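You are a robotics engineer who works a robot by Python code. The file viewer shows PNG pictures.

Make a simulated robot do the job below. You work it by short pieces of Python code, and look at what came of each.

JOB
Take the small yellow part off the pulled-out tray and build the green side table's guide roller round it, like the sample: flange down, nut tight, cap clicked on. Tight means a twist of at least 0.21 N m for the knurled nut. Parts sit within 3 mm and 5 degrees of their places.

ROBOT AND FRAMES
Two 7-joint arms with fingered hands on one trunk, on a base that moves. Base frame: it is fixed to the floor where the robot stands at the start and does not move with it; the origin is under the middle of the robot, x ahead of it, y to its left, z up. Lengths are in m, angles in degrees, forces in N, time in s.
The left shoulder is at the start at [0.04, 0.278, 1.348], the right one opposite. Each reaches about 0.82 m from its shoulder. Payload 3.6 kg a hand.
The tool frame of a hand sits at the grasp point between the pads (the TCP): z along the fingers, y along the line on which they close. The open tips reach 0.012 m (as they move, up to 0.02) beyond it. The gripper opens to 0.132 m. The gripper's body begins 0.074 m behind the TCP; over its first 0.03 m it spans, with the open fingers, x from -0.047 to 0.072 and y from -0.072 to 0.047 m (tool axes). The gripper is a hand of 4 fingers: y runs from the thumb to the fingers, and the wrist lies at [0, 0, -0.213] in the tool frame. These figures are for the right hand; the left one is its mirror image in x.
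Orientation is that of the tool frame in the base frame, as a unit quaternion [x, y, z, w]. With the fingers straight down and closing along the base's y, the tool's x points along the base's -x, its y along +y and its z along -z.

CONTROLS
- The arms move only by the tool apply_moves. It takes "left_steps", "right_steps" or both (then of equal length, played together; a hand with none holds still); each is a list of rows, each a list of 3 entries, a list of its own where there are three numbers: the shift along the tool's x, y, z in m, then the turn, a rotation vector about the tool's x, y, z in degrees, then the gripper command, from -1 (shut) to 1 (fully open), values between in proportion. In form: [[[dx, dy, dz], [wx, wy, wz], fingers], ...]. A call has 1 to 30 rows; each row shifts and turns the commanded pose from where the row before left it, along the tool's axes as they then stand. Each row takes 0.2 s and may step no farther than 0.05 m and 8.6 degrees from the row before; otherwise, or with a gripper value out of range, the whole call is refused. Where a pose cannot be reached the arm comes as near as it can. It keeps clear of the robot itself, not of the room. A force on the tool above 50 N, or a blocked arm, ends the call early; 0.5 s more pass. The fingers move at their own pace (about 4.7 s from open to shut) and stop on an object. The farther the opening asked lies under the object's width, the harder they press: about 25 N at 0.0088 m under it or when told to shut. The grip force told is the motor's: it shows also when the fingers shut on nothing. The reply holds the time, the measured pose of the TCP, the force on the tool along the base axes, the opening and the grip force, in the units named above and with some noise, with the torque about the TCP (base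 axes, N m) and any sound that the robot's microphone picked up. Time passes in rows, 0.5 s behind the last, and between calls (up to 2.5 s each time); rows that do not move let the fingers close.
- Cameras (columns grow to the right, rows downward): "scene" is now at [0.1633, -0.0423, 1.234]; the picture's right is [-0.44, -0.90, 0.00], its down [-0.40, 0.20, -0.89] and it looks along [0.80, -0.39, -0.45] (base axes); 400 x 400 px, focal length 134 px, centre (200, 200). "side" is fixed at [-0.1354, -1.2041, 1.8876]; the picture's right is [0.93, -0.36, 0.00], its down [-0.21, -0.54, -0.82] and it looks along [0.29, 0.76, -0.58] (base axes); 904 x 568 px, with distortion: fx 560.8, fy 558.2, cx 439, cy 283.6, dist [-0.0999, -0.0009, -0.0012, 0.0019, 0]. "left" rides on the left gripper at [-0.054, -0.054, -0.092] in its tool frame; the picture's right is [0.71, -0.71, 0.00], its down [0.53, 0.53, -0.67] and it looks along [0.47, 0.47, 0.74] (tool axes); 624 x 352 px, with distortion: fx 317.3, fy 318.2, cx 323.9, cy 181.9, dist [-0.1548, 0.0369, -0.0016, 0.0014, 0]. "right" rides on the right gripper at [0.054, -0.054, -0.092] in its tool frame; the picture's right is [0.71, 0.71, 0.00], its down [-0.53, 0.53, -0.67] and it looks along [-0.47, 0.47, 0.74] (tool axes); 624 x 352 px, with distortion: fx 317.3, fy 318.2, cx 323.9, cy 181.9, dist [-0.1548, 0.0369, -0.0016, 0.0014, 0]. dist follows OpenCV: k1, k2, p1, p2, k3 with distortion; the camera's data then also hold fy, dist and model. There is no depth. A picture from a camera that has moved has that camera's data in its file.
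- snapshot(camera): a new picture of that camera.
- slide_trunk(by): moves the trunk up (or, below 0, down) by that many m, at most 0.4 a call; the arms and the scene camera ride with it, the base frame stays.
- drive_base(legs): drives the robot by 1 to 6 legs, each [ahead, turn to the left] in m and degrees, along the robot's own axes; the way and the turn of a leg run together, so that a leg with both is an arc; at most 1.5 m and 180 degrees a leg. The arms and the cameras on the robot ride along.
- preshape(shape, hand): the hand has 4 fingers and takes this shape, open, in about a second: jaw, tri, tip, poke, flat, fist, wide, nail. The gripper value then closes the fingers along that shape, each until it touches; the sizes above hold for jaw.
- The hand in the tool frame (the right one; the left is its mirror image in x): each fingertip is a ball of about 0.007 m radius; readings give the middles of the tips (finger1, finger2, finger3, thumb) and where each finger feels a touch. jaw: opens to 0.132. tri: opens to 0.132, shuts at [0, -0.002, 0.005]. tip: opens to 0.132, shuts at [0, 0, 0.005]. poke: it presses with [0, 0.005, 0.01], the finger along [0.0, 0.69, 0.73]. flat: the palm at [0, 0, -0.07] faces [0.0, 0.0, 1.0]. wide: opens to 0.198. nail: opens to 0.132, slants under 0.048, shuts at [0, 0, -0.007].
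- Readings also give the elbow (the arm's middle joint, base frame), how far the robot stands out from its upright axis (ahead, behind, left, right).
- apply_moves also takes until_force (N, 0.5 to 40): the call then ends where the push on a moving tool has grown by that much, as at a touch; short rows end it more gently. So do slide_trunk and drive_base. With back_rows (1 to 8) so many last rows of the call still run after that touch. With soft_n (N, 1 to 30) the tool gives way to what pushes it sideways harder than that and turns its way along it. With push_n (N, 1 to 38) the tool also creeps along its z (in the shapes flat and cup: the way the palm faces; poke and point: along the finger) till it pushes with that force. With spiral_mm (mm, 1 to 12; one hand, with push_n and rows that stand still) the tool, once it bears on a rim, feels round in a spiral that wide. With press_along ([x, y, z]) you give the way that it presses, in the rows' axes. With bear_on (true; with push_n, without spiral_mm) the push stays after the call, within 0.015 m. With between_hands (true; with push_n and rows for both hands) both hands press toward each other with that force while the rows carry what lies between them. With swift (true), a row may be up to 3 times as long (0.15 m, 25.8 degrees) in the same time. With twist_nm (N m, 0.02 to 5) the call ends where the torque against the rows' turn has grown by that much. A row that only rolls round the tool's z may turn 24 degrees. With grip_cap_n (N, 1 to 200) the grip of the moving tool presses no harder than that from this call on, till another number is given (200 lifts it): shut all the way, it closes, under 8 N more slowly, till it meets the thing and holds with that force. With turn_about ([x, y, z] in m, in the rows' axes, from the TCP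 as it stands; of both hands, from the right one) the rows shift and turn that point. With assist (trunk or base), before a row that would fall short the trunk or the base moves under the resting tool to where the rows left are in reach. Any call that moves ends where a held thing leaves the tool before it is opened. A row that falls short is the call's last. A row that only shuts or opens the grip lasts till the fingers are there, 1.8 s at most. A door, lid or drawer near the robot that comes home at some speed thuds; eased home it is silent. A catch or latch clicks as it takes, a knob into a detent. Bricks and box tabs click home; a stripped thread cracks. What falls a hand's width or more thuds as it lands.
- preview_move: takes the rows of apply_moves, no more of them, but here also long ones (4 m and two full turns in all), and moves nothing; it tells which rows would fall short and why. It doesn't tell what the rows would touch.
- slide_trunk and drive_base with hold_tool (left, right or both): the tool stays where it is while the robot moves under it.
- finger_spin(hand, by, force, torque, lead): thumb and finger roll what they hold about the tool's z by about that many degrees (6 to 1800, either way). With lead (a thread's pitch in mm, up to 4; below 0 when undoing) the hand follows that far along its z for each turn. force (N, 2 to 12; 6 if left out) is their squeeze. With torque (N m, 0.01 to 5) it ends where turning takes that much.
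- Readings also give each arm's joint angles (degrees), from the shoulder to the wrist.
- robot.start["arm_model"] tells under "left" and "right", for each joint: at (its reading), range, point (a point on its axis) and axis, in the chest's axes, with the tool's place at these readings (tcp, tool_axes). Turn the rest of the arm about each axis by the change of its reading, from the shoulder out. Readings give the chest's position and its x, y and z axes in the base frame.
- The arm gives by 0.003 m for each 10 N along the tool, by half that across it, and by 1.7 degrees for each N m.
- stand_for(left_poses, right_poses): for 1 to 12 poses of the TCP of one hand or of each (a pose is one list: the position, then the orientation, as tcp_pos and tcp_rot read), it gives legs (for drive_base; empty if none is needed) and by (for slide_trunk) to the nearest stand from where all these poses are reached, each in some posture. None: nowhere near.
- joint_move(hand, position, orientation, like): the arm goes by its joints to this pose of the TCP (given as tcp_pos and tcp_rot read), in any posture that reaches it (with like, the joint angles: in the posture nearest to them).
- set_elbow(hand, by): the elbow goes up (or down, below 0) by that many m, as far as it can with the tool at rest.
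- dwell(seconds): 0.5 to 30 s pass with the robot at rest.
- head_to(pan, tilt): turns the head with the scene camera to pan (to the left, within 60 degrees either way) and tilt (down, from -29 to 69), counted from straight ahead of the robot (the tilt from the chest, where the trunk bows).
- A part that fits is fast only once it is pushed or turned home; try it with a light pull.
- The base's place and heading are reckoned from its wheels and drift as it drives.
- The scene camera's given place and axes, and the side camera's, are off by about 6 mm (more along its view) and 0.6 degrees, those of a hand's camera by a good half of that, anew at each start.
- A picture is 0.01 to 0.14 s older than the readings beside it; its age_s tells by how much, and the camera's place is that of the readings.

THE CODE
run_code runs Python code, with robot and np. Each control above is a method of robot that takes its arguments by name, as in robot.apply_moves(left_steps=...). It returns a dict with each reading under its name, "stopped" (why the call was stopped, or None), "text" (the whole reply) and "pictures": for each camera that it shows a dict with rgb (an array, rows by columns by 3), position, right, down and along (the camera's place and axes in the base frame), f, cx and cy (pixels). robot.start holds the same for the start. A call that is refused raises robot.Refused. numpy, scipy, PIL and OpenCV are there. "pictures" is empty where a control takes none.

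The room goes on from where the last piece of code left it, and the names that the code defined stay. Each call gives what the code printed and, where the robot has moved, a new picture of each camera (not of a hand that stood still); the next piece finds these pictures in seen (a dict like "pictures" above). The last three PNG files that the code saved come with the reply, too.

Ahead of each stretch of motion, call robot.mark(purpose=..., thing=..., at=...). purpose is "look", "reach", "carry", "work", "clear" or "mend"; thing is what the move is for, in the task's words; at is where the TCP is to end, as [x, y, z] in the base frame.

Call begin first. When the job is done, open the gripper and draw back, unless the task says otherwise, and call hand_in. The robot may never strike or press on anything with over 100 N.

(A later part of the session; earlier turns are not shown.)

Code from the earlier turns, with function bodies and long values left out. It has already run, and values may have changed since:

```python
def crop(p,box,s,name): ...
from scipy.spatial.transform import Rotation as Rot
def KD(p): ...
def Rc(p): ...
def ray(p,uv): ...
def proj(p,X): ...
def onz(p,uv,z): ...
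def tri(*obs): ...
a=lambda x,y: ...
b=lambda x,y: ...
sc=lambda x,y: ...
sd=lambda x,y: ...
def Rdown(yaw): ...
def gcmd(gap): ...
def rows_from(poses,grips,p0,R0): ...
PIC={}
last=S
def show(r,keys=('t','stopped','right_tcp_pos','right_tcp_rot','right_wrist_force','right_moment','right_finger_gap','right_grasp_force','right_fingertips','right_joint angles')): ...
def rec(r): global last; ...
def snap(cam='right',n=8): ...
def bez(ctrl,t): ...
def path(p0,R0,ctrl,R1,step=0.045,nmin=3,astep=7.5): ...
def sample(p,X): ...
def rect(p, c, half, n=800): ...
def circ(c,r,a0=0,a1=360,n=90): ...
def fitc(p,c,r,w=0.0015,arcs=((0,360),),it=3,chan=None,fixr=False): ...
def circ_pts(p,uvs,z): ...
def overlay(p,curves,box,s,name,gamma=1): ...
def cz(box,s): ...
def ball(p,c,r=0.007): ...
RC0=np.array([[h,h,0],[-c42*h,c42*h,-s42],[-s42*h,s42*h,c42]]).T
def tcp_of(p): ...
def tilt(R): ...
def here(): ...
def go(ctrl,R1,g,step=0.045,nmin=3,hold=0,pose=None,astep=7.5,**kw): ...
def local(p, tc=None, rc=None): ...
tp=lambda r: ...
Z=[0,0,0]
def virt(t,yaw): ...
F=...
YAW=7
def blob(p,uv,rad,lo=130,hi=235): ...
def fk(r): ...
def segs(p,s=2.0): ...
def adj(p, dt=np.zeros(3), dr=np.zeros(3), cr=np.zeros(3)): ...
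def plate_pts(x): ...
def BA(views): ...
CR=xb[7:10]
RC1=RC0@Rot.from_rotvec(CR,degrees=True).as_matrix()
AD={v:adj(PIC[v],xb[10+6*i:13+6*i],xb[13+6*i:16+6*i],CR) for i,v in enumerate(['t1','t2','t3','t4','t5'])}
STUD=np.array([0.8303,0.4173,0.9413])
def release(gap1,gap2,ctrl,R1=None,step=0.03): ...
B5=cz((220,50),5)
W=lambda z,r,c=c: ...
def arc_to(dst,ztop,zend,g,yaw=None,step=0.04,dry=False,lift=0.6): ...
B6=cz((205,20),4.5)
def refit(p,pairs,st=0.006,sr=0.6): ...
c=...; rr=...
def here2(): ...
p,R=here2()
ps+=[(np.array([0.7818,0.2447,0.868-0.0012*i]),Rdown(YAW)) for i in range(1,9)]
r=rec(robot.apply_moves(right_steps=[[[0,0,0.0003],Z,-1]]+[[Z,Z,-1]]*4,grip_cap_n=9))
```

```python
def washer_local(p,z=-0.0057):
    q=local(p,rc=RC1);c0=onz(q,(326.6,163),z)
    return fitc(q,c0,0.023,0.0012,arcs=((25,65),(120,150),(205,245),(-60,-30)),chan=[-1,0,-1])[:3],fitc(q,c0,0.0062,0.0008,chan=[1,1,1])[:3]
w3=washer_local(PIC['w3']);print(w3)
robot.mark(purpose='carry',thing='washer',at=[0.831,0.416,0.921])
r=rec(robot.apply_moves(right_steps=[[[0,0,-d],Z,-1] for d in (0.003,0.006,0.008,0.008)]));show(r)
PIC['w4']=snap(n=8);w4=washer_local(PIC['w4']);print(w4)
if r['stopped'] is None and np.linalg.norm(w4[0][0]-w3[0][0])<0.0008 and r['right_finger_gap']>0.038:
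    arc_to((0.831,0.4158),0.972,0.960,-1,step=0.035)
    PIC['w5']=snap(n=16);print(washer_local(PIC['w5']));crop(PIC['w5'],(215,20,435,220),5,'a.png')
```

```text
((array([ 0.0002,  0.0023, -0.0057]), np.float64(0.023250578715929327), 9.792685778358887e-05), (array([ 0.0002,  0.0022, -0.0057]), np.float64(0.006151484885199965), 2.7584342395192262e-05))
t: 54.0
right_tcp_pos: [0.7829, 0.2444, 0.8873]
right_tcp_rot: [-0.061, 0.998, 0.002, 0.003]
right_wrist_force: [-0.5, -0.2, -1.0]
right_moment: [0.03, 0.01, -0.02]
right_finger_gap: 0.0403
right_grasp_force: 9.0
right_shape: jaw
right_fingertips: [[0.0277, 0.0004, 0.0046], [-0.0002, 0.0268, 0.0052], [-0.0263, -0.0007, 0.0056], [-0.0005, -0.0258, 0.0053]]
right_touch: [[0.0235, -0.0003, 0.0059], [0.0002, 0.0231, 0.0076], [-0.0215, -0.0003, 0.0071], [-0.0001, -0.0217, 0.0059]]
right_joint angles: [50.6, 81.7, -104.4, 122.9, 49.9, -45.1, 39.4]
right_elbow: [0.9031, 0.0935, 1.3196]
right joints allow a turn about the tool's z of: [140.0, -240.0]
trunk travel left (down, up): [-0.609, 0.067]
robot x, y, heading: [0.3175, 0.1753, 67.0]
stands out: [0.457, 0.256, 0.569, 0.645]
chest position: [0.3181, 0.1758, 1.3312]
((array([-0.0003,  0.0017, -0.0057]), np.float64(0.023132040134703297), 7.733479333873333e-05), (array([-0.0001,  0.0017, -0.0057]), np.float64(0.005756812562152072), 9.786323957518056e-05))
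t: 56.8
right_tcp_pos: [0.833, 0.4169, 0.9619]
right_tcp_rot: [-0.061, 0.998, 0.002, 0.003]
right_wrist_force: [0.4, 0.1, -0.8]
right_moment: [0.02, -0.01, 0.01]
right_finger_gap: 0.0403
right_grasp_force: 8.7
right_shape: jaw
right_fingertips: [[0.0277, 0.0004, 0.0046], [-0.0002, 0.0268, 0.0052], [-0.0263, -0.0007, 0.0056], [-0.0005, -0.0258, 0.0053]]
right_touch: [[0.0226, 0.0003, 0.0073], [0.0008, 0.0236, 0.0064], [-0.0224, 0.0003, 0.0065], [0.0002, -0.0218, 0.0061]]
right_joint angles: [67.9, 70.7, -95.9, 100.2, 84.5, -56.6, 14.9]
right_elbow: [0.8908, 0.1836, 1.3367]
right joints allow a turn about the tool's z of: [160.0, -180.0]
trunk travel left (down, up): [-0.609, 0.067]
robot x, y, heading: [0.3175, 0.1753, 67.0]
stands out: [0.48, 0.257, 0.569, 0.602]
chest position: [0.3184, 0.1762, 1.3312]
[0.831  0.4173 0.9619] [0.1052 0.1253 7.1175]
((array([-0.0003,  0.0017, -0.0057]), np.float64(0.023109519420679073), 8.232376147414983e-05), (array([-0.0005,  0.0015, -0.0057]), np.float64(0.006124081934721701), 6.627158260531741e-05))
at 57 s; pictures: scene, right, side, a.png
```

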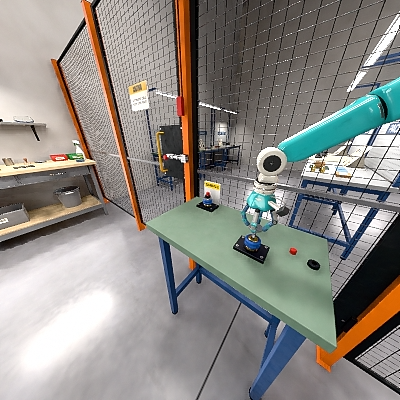

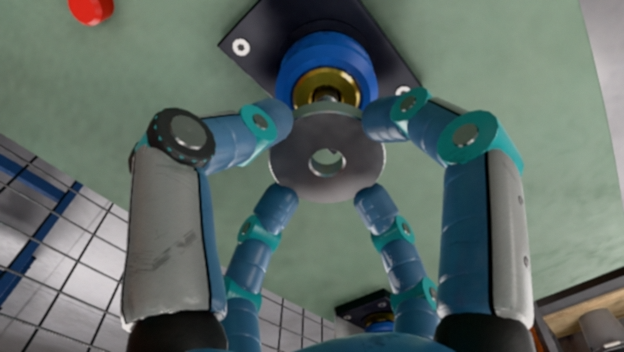

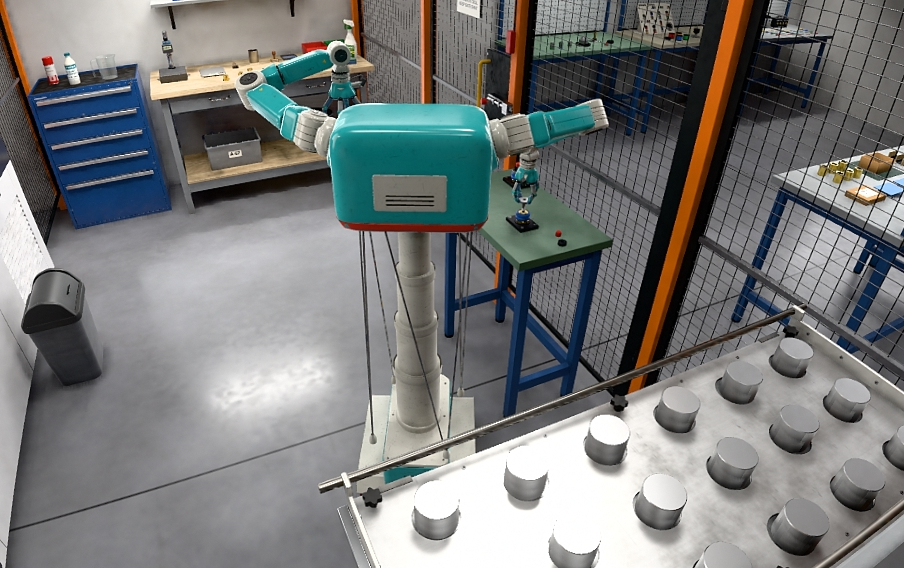

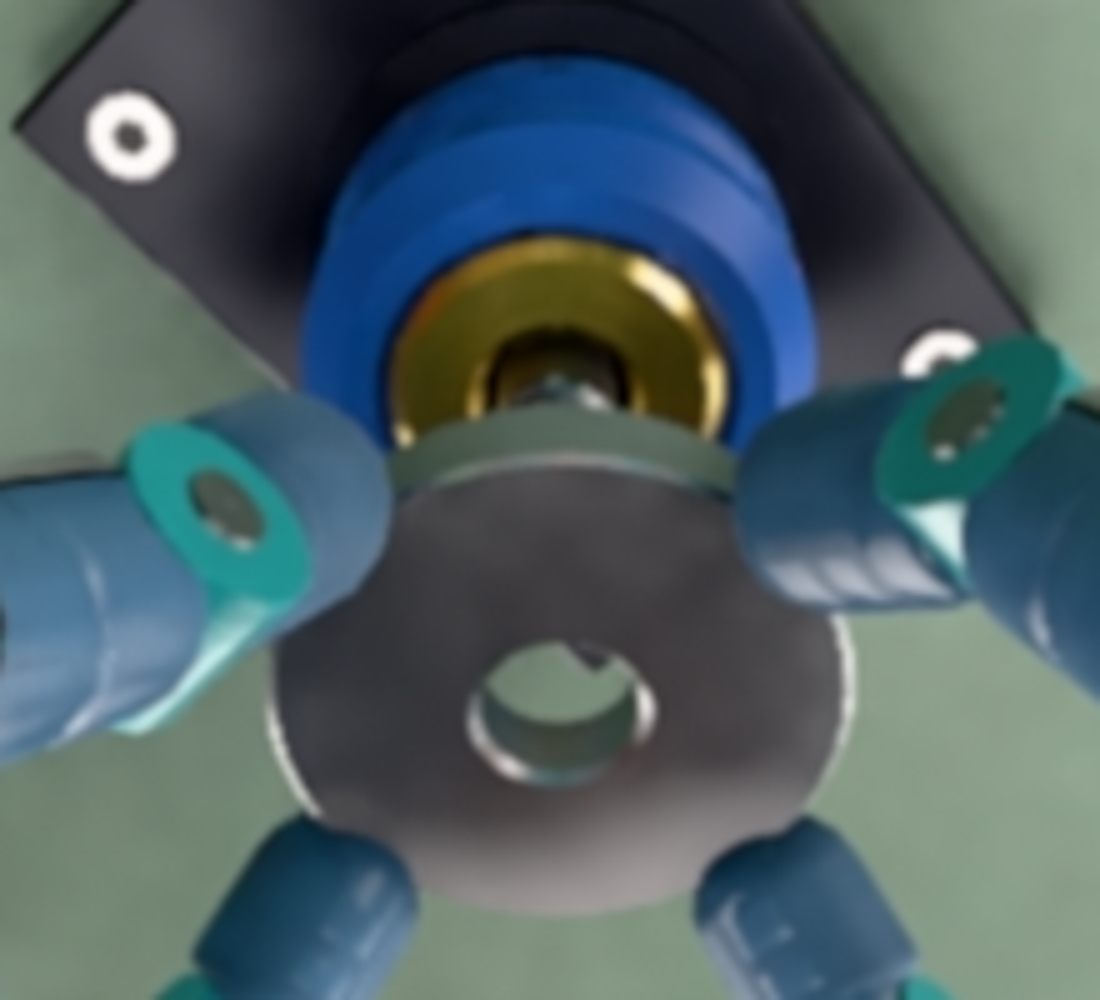

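```python
def topfit(v,uv,arcs=((-20,110),(200,250))):
    p=adj(PIC[v],cr=CR);c,rr,e,_=fitc(p,onz(p,uv,0.9413),0.005,0.0007,arcs=arcs);print(v,'top',c,rr,e);return proj(p,c)[0]
U=cz((220,0),5);R4=cz((205,50),4);W5=cz((215,20),5)
F['top']['t5']=topfit('t5',(327.5,266));F['top']['r3']=topfit('r3',B6(545,733));F['top']['r4']=topfit('r4',R4(494,910))
F['top']['u1']=topfit('u1',U(579,631));F['top']['u2']=topfit('u2',U(552,676))
F['s2']['u1']=blob(PIC['u1'],U(153,214),11);F['s2']['u2']=blob(PIC['u2'],U(136,248),11);F['s2']['w5']=blob(PIC['w5'],W5(131,137),12)
F['s3']['r4']=blob(PIC['r4'],R4(895,437),12.5)
F['s1']['r4']=(304.6,12.0);F['s1']['t5']=(305.6,3.0)
del F['s1']['r4'],F['s1']['t5']
VS=['t1','t2','t3','t4','t5','u1','r3','r4','u2','w5']
xb=BA(VS);CR=xb[7:10];RC1=RC0@Rot.from_rotvec(CR,degrees=True).as_matrix()
AD.update({v:adj(PIC[v],xb[10+6*i:13+6*i],xb[13+6*i:16+6*i],CR) for i,v in enumerate(VS)})
for v in ['r4','u2','w5']:
    c,rr,e,_=fitc(AD[v],[0.8303,0.4167,0.9025],0.0267,0.001,arcs=((130,150),(-60,-35),(205,245)) if v!='w5' else ((150,175),(205,245),(275,300)))
    t,R=tcp_of(adj(PIC[v],xb[10+6*VS.index(v):13+6*VS.index(v)],xb[13+6*VS.index(v):16+6*VS.index(v)]))
    print(v,'roller',c,rr,e,Rdown(0).apply(R.inv().apply(c-t)))
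print(washer_local(PIC['w5']))
```

```text
t5 top [0.8305 0.418  0.9413] 0.005101522357962998 2.7474883797200776e-05
r3 top [0.8299 0.4166 0.9413] 0.005093035893345499 2.7383452057451116e-05
r4 top [0.8311 0.4175 0.9413] 0.005132429048606896 2.5494487978092e-05
u1 top [0.8299 0.4172 0.9413] 0.005180618314137003 0.00032840521783708814
u2 top [0.8304 0.417  0.9413] 0.0051971230609741455 0.00011886448801130389
cost 22.375047734222015 37 [ 0.8298  0.4166  0.8693  2.802   0.0278  0.0435  0.0728  0.1257  0.1515 -0.0004] [0.0004 0.0004 0.0007 0.2635 0.0001 0.0002 0.0004 0.0706 0.1561 0.1774]
t1 [0.7339 0.3891 1.1804] [0.1507 0.144  6.9925] stud top in hand frame [ 0.0979  0.0151 -0.2386]
t2 [0.831  0.4176 1.0608] [0.1037 0.085  7.1211] stud top in hand frame [-0.0016 -0.001  -0.1187]
t3 [0.8309 0.4152 0.9889] [ 0.1906 -0.0283  6.9899] stud top in hand frame [-0.0011  0.0016 -0.0468]
t4 [0.8304 0.4144 0.9738] [0.1529 0.1442 7.0979] stud top in hand frame [-0.0005  0.0022 -0.0317]
t5 [0.8315 0.4166 0.8989] [0.224  0.0499 7.0587] stud top in hand frame [-0.0015  0.0002  0.0432]
u1 [0.835  0.4141 0.9708] [-0.2063 -0.0215  7.0049] stud top in hand frame [-0.0047  0.0032 -0.0287]
r3 [0.8316 0.4174 0.9328] [-0.1318 -0.144   6.9491] stud top in hand frame [-0.0019 -0.0006  0.0093]
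r4 [0.8305 0.4154 0.8963] [-0.147  -0.1426  7.0987] stud top in hand frame [-0.0007  0.0011  0.0458]
u2 [0.8313 0.4128 0.9695] [-0.4243 -0.1243  6.973 ] stud top in hand frame [-0.0008  0.004  -0.0274]
w5 [0.8313 0.4166 0.962 ] [0.1484 0.0412 7.1155] stud top in hand frame [-0.0016  0.0002 -0.0199]
r4 roller [0.8297 0.4168 0.9025] 0.026649571765247553 5.756230309139111e-05 [-0.0007  0.0015  0.0062]
u2 roller [0.83   0.4171 0.9025] 0.026850238641301823 3.0802887993838096e-05 [-0.0002  0.0044 -0.067 ]
w5 roller [0.8299 0.4171 0.9025] 0.026948929143126202 6.765927917556924e-05 [-0.0015  0.0007 -0.0595]
((array([-0.0003,  0.0016, -0.0057]), np.float64(0.023110010131688608), 7.96345176450556e-05), (array([-0.0005,  0.0014, -0.0057]), np.float64(0.00612322576188924), 6.639191244483525e-05))
at 57 s; pictures: none, as the robot has not moved
```

```python
r=rec(robot.apply_moves(right_steps=[[[0.0007,-0.0007,0.002],Z,-1],[[0.0005,-0.0004,0.002],Z,-1]]+[[[0,0,0.002],Z,-1]]*4+[[[0,0,0.004],Z,-1]]*6+[[[0,0,0.0015],Z,-1]]*6,until_force=3.5));show(r)
print(here()[0])
PIC['w6']=snap(n=16);crop(PIC['w6'],(205,40,445,270),4.5,'a.png');print(washer_local(PIC['w6'])[0])
```

```text
t: 58.8
right_tcp_pos: [0.8326, 0.4165, 0.9508]
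right_tcp_rot: [-0.061, 0.998, 0.002, 0.003]
right_wrist_force: [0.1, 0.0, -0.2]
right_moment: [-0.02, -0.02, 0.02]
right_finger_gap: 0.0274
right_grasp_force: 9.3
right_shape: jaw
right_fingertips: [[0.0112, -0.0005, 0.0005], [0.0, 0.0102, -0.0003], [-0.009, 0.0005, -0.0003], [-0.0007, -0.0135, 0.0007]]
right_joint angles: [66.7, 69.8, -96.0, 99.1, 83.6, -55.6, 15.0]
right_elbow: [0.893, 0.1826, 1.3304]
right joints allow a turn about the tool's z of: [160.0, -180.0]
trunk travel left (down, up): [-0.609, 0.067]
robot x, y, heading: [0.3175, 0.1753, 67.0]
stands out: [0.475, 0.258, 0.569, 0.601]
chest position: [0.3184, 0.1761, 1.3312]
stopped in row 7 (right hand): the force on the tool changed by as much as was asked; the commanded pose now lies on the row's line, as far along as the tool got
[0.8316 0.4143 0.9507]
(array([ 0.0002,  0.0024, -0.0057]), np.float64(0.02215873988181372), 0.00047499142865784806)
at 60 s; pictures: scene, right, side, a.png
```

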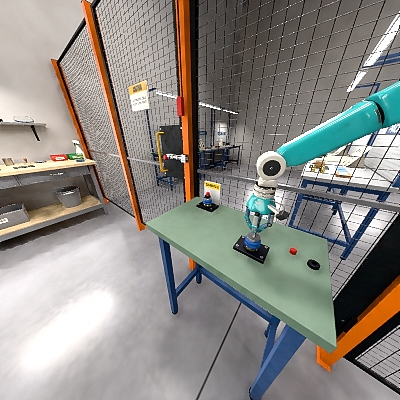

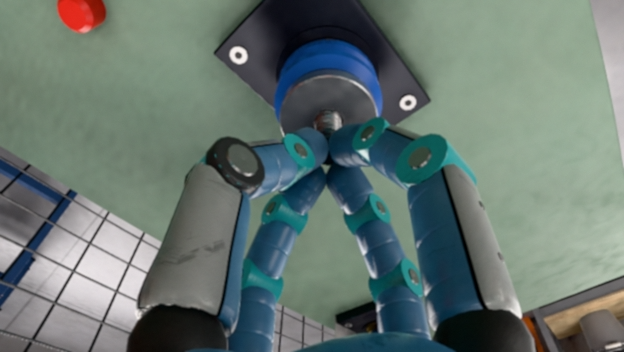

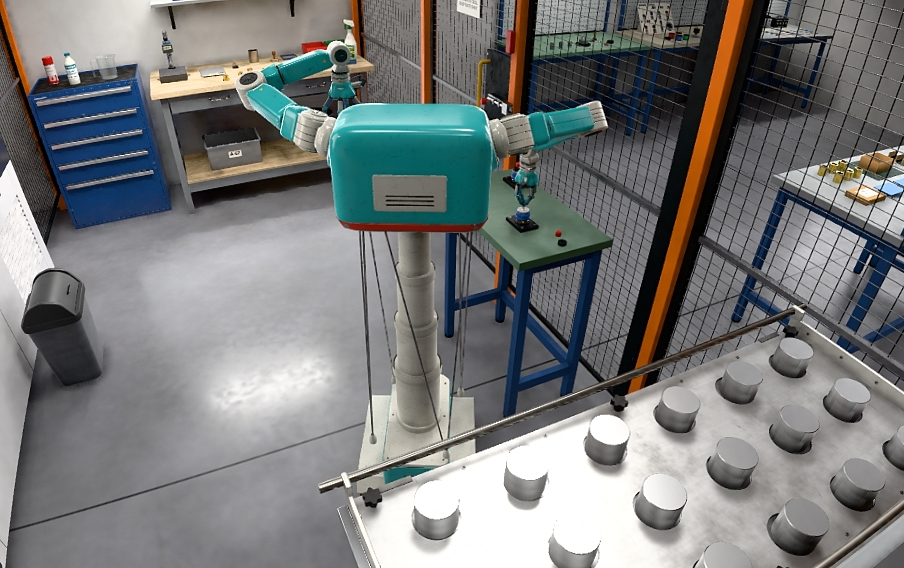

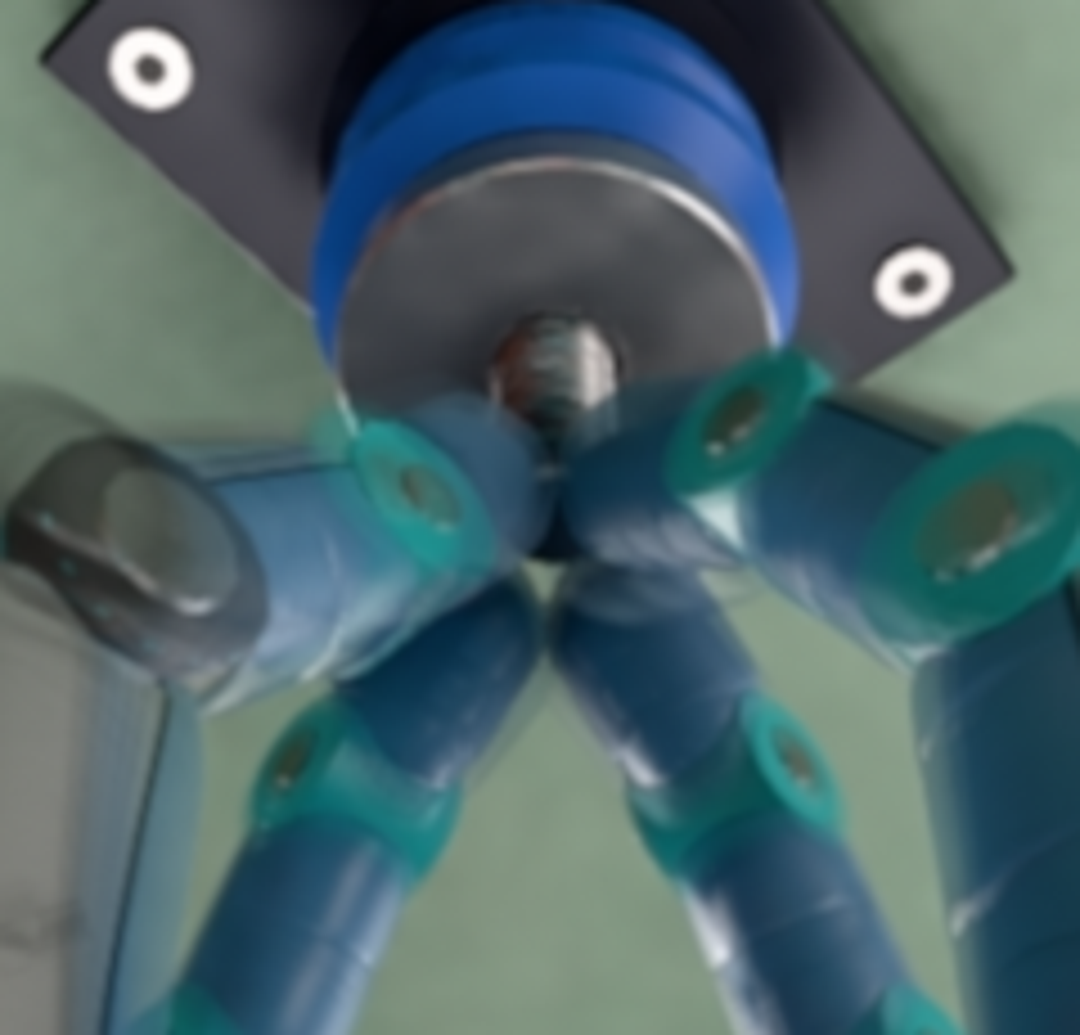

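```python
PIC['w7']=snap(n=16);W7=cz((205,40),4.5)
F['s2']['w7']=blob(PIC['w7'],W7(151,69),12);F['s3']['w7']=blob(PIC['w7'],W7(913,283),12)
def reBA(*new):
    global xb,CR,RC1,STUD
    for v in new:
        if v not in VS: VS.append(v)
    import io,contextlib
    buf=io.StringIO()
    with contextlib.redirect_stdout(buf): xb=BA(VS)
    L=buf.getvalue().strip().split('\n');print(L[0]);print('\n'.join(L[-len(new):]))
    CR=xb[7:10];RC1=RC0@Rot.from_rotvec(CR,degrees=True).as_matrix();STUD=plate_pts(xb[:7])['top']
    AD.update({v:adj(PIC[v],xb[10+6*i:13+6*i],xb[13+6*i:16+6*i],CR) for i,v in enumerate(VS)})
reBA('w7')
for z in [0.911,0.914,0.917,0.92]:
    c,rr=circ_pts(AD['w7'],[W7(332,350),W7(555,156),W7(778,330)],z);print(fitc(AD['w7'],c,rr,0.0008,arcs=((145,325),),chan=[-1,0,0])[:3])
print('bush top',fitc(AD['r4'],[0.8298,0.4166,0.908],0.0155,0.0006,arcs=((100,170),(280,350)))[:3])
crop(PIC['w7'],(205,30,445,230),4.5,'a.png');PIC['scene9']=snap('scene');crop(PIC['scene9'],(230,210,285,270),15,'b.png')
PIC['side9']=snap('side');crop(PIC['side9'],(495,180,555,240),14,'c.png')
```

```text
cost 25.40487907596019 41 [0.8298 0.4165 0.8691 2.7826 0.0278 0.0435 0.0729 0.1271 0.1529 0.0161] [0.0004 0.0004 0.0007 0.2626 0.0001 0.0002 0.0003 0.0705 0.156  0.1771]
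w7 [0.8314 0.4151 0.9511] [0.208  0.1969 7.02  ] stud top in hand frame [-0.0015  0.0015 -0.0091]
(array([0.8317, 0.4195, 0.911 ]), np.float64(0.023918412133828094), 3.171519528118519e-05)
(array([0.8307, 0.418 , 0.914 ]), np.float64(0.02337225720281142), 2.9523297782363053e-05)
(array([0.8296, 0.4165, 0.917 ]), np.float64(0.022828989967785734), 3.065175590512802e-05)
(array([0.8285, 0.4151, 0.92  ]), np.float64(0.022282434785830155), 3.055215218686347e-05)
bush top (array([0.8304, 0.4173, 0.908 ]), np.float64(0.015329049036337361), 7.485571418127442e-05)
at 60 s; pictures: a.png, b.png, c.png
```

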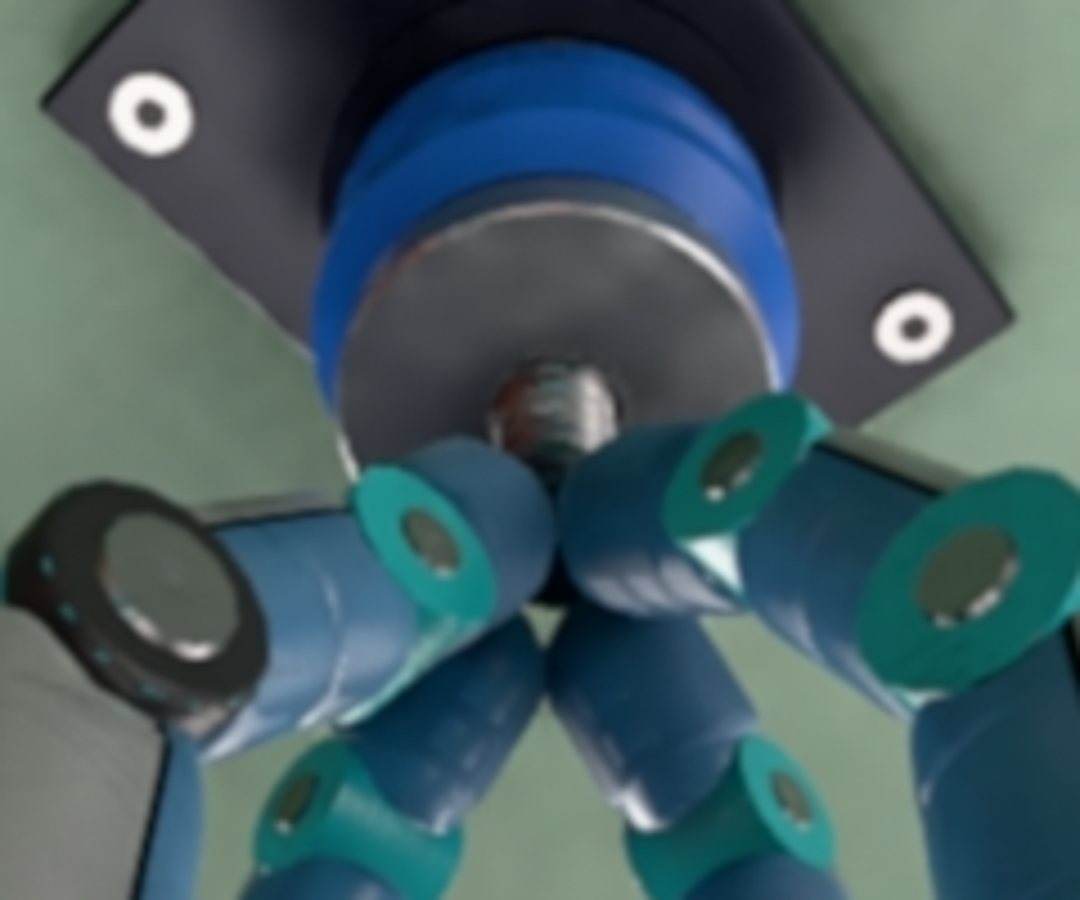

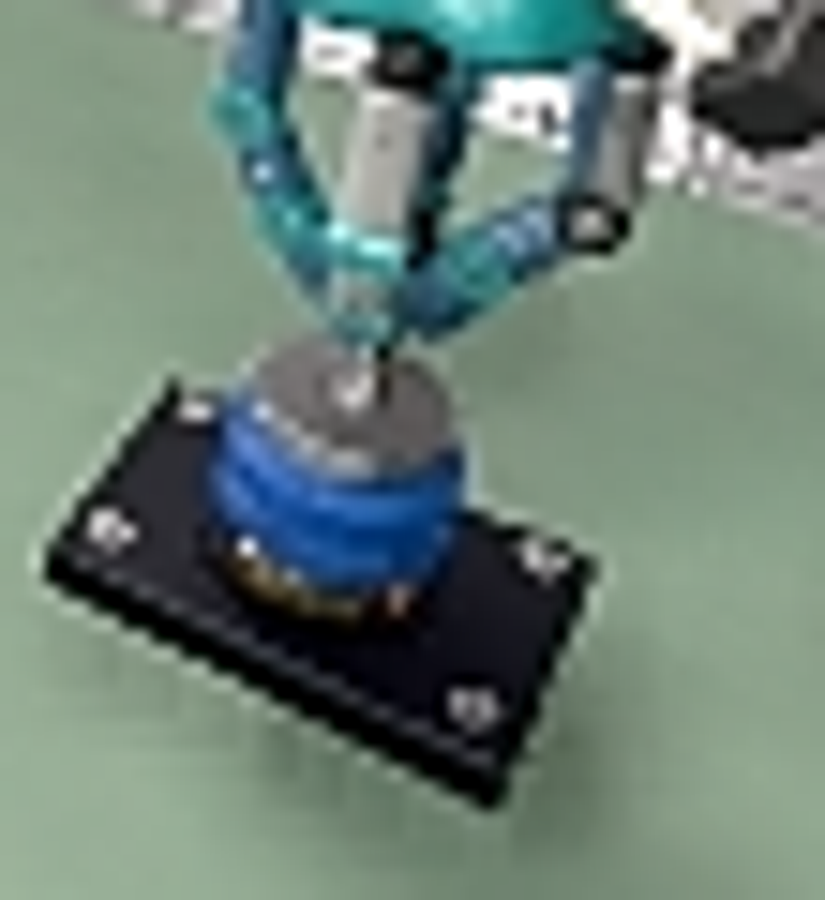

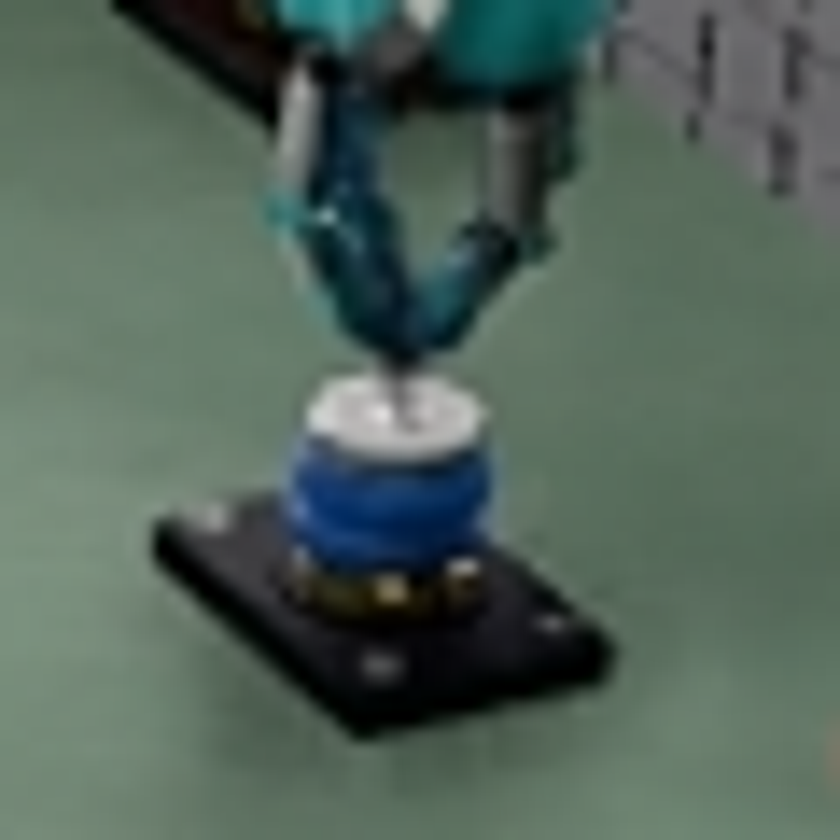

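```python
robot.mark(purpose='clear',thing='washer',at=[0.833,0.41,0.972])
p,R=here2();ps=path(p,R,[(0.8316,0.4145,0.965),(0.833,0.41,0.972)],Rdown(YAW),0.02,nmin=3)
r=rec(robot.apply_moves(right_steps=[[Z,Z,gcmd(0.02)]]+rows_from(ps,[gcmd(0.048)]*len(ps),p,R)));show(r)
robot.mark(purpose='reach',thing='knurled nut',at=[0.893,0.235,0.866])
go([(0.87,0.30,0.985),(0.893,0.235,0.96),(0.893,0.235,0.89)],Rdown(90),gcmd(0.048),step=0.04,astep=8.4,pose=here2())
PIC['n1']=snap(n=16);overlay(PIC['n1'],[],(240,50,410,190),6,'a.png',gamma=0.6)
```

```text
t: 61.3
right_tcp_pos: [0.833, 0.41, 0.9721]
right_tcp_rot: [-0.061, 0.998, 0.001, -0.004]
right_wrist_force: [0.6, 0.4, 1.1]
right_moment: [0.0, 0.01, -0.01]
right_finger_gap: 0.0486
right_grasp_force: 0.0
right_shape: jaw
right_fingertips: [[0.0312, 0.0, 0.0046], [0.0009, 0.0293, 0.0053], [-0.0309, 0.0003, 0.0045], [0.0001, -0.031, 0.0046]]
right_joint angles: [68.1, 72.8, -94.9, 101.8, 85.7, -57.4, 13.9]
right_elbow: [0.8944, 0.1728, 1.3447]
right joints allow a turn about the tool's z of: [160.0, -180.0]
trunk travel left (down, up): [-0.609, 0.067]
robot x, y, heading: [0.3175, 0.1753, 67.0]
stands out: [0.477, 0.258, 0.569, 0.608]
chest position: [0.3182, 0.1762, 1.3312]
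t: 64.4
right_tcp_pos: [0.8946, 0.2356, 0.8886]
right_tcp_rot: [-0.706, 0.709, -0.001, 0.001]
right_wrist_force: [-0.3, -0.4, -0.2]
right_moment: [0.01, -0.01, -0.02]
right_finger_gap: 0.0485
right_grasp_force: 0.1
right_shape: jaw
right_fingertips: [[0.0312, 0.0, 0.0046], [0.0009, 0.0293, 0.0053], [-0.0309, 0.0003, 0.0045], [0.0001, -0.031, 0.0046]]
right_joint angles: [53.2, 87.8, -106.3, 105.9, 75.4, -34.9, -76.4]
right_elbow: [0.9023, 0.0719, 1.3433]
right joints allow a turn about the tool's z of: [250.0, -100.0]
trunk travel left (down, up): [-0.609, 0.067]
robot x, y, heading: [0.3175, 0.1752, 67.0]
stands out: [0.457, 0.258, 0.569, 0.647]
chest position: [0.3174, 0.1754, 1.3318]
rows 14 cam tcp [0.8946 0.2364 0.8902] [ 0.1329 -0.0317 89.8321]
at 64 s; pictures: scene, right, side, a.png
```

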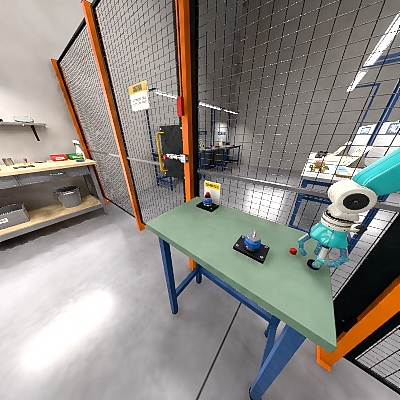

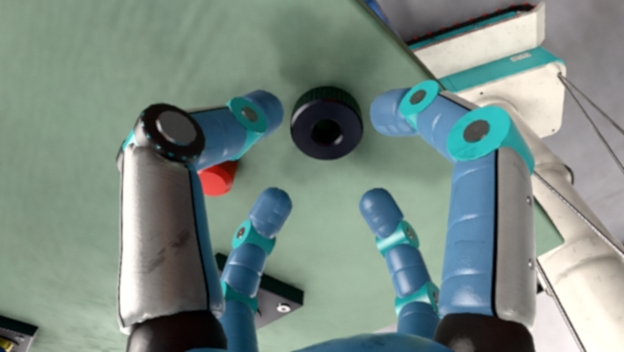

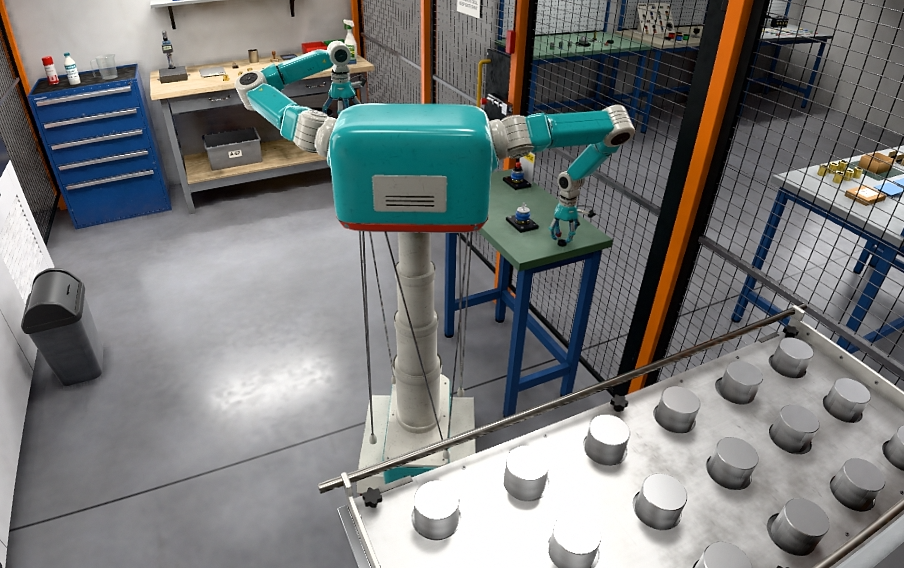

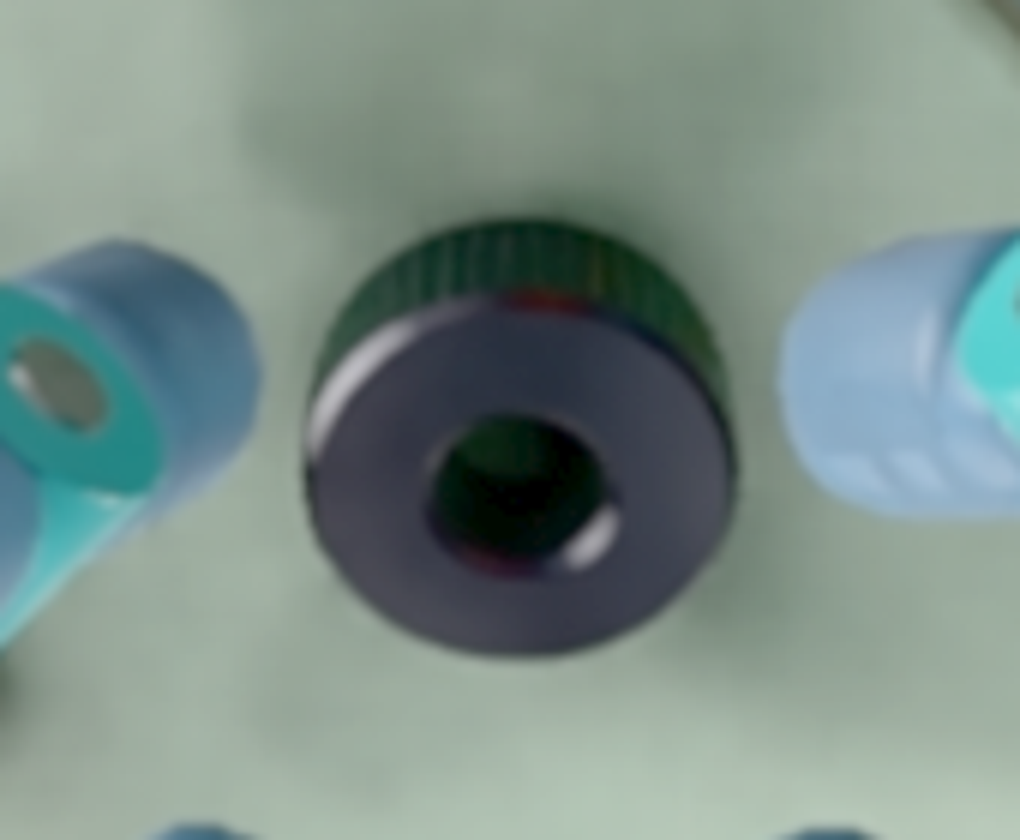

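```python
AD['n1']=adj(PIC['n1'],cr=CR);N1=cz((240,50),6)
for z in [0.862,0.864,0.866]:
    c,rr=circ_pts(AD['n1'],[N1(304,475),N1(522,661),N1(742,475)],z);print('top',fitc(AD['n1'],c,rr,0.0008,arcs=((45,225),),chan=[1,1,1])[:3])
for z in [0.851,0.853,0.855]:
    c,rr=circ_pts(AD['n1'],[N1(320,360),N1(522,215),N1(722,360)],z);print('bot',fitc(AD['n1'],c,rr,0.0008,arcs=((245,385),),chan=[1,1,1])[:3])
```

```text
top (array([0.893, 0.236, 0.862]), np.float64(0.0162358673777587), 5.5319635125179734e-05)
top (array([0.8939, 0.2351, 0.864 ]), np.float64(0.01596650109967081), 5.471064581634433e-05)
top (array([0.8948, 0.2342, 0.866 ]), np.float64(0.015695874018522477), 5.5097625825064125e-05)
bot (array([0.8932, 0.2358, 0.851 ]), np.float64(0.016222860031906445), 2.5651064920678007e-05)
bot (array([0.894, 0.235, 0.853]), np.float64(0.015977366632571544), 2.5651058252900566e-05)
bot (array([0.8949, 0.2342, 0.855 ]), np.float64(0.015725764746373643), 2.678049573195604e-05)
at 64 s; pictures: none, as the robot has not moved
```

```python
p,R=here2();p=(2*p+np.array(last['right_tcp_pos']))/3
ps=path(p,R,[(0.8953,0.2355,0.878),(0.8953,0.2355,0.8648)],Rdown(90),0.009,nmin=5)
rows=rows_from(ps,[gcmd(0.041)]*len(ps),p,R)+[[Z,Z,gcmd(0.041)],[Z,Z,-1]]+[[Z,Z,-1]]*3
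r=rec(robot.apply_moves(right_steps=rows,grip_cap_n=16));show(r);print(here()[0],tilt(here2()[1]))
PIC['n2']=snap(n=16);overlay(PIC['n2'],[],(240,80,410,220),6,'a.png',gamma=0.6)
```

```text
t: 67.6
right_tcp_pos: [0.8945, 0.2345, 0.8646]
right_tcp_rot: [0.708, -0.707, 0.0, -0.002]
right_wrist_force: [-0.2, -0.4, -0.3]
right_mean force: [0.06, 0.09, 0.13]
right_moment: [0.01, -0.01, 0.0]
right_finger_gap: 0.0269
right_grasp_force: 11.2
right_shape: jaw
right_fingertips: [[0.0196, -0.0002, 0.005], [0.0002, 0.0214, 0.0053], [-0.0188, -0.0006, 0.0048], [-0.0004, -0.019, 0.0047]]
right_touch: [[0.0164, -0.0002, 0.0051], [-0.0003, 0.0172, 0.0053], [-0.015, -0.0001, 0.0046], [-0.0002, -0.0157, 0.0055]]
right_joint angles: [50.7, 84.3, -106.4, 102.2, 74.0, -32.4, -75.7]
right_elbow: [0.9021, 0.0829, 1.3248]
right joints allow a turn about the tool's z of: [250.0, -100.0]
trunk travel left (down, up): [-0.609, 0.067]
robot x, y, heading: [0.3175, 0.1753, 67.0]
stands out: [0.457, 0.258, 0.569, 0.644]
chest position: [0.3173, 0.1753, 1.3318]
[0.895  0.235  0.8657] [ 0.1581  0.0682 90.1104]
at 68 s; pictures: scene, right, side, a.png
```

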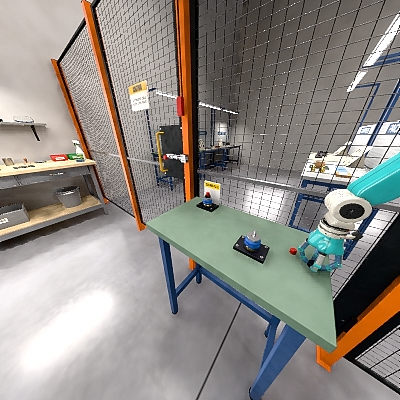

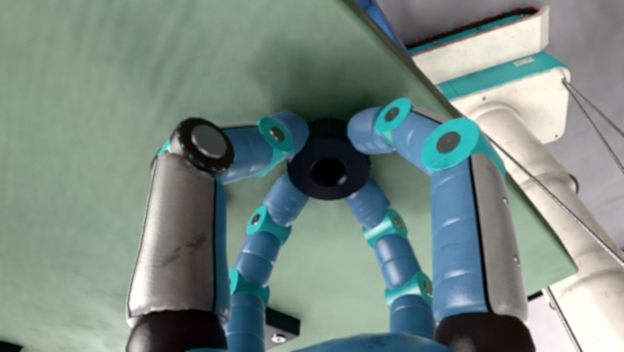

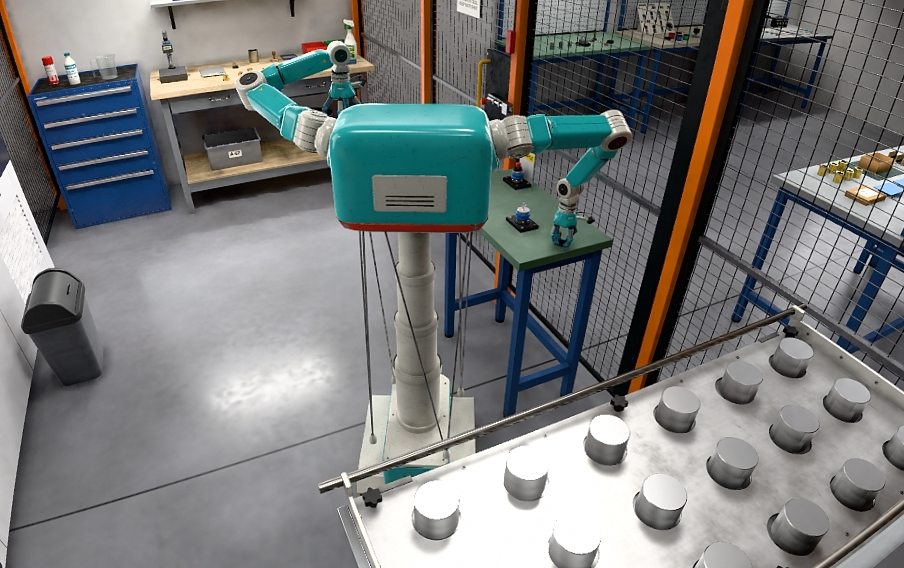

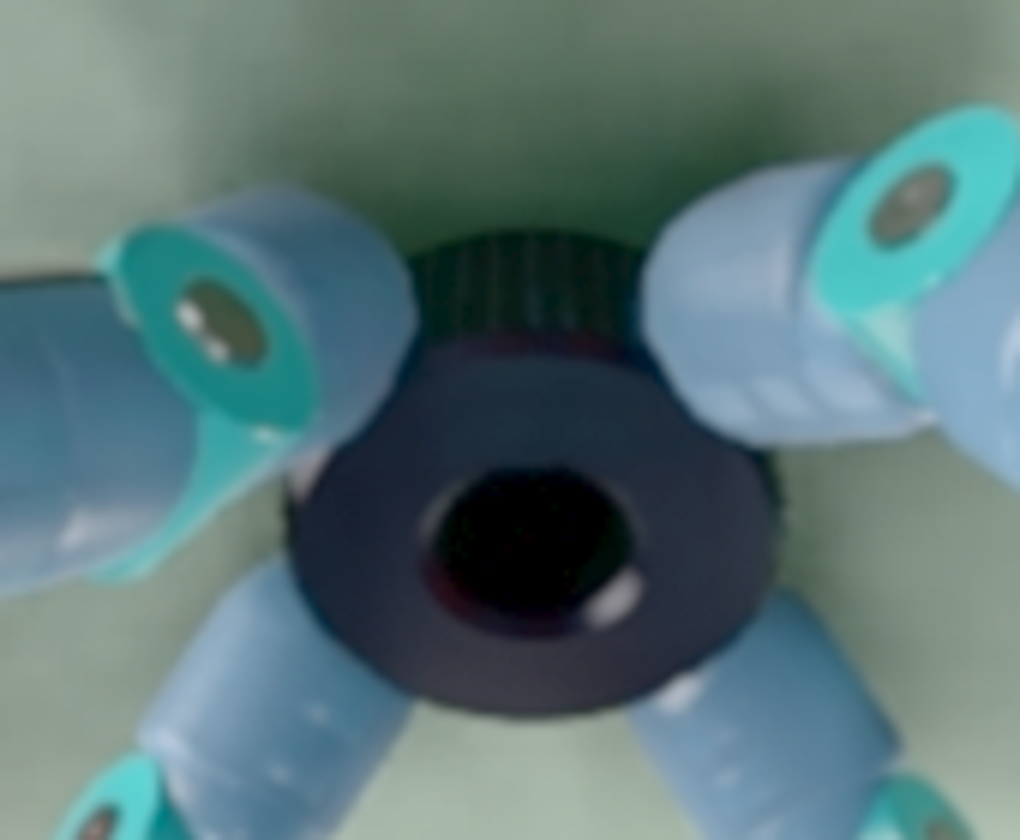

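```python
robot.mark(purpose='carry',thing='knurled nut',at=[0.8296,0.4162,0.955])
arc_to((0.8296,0.4158),0.972,0.961,-1,yaw=178,step=0.026)
PIC['n3']=snap(n=16);overlay(PIC['n3'],[],(205,0,445,220),4.5,'a.png',gamma=0.7)
```

```text
t: 71.1
right_tcp_pos: [0.8298, 0.4143, 0.9595]
right_tcp_rot: [1.0, -0.017, -0.001, 0.002]
right_wrist_force: [0.5, -0.4, -1.5]
right_moment: [-0.01, 0.05, 0.0]
right_finger_gap: 0.0272
right_grasp_force: 16.3
right_shape: jaw
right_fingertips: [[0.0196, -0.0002, 0.005], [-0.0002, 0.0198, 0.004], [-0.0188, -0.0006, 0.0048], [-0.0004, -0.019, 0.0047]]
right_touch: [[0.0164, 0.0, 0.0045], [-0.0004, 0.0169, 0.0042], [-0.0153, -0.0003, 0.005], [0.0, -0.0154, 0.0048]]
right_joint angles: [70.9, 70.2, -100.2, 100.1, 86.2, -54.7, -155.9]
right_elbow: [0.8903, 0.1895, 1.3429]
right joints allow a turn about the tool's z of: [330.0, -10.0]
trunk travel left (down, up): [-0.609, 0.067]
robot x, y, heading: [0.3175, 0.1753, 67.0]
stands out: [0.519, 0.258, 0.569, 0.599]
chest position: [0.318, 0.1751, 1.3312]
[0.8302 0.4155 0.9602] [ -0.0227  -0.2549 178.0751]
at 71 s; pictures: scene, right, side, a.png
```

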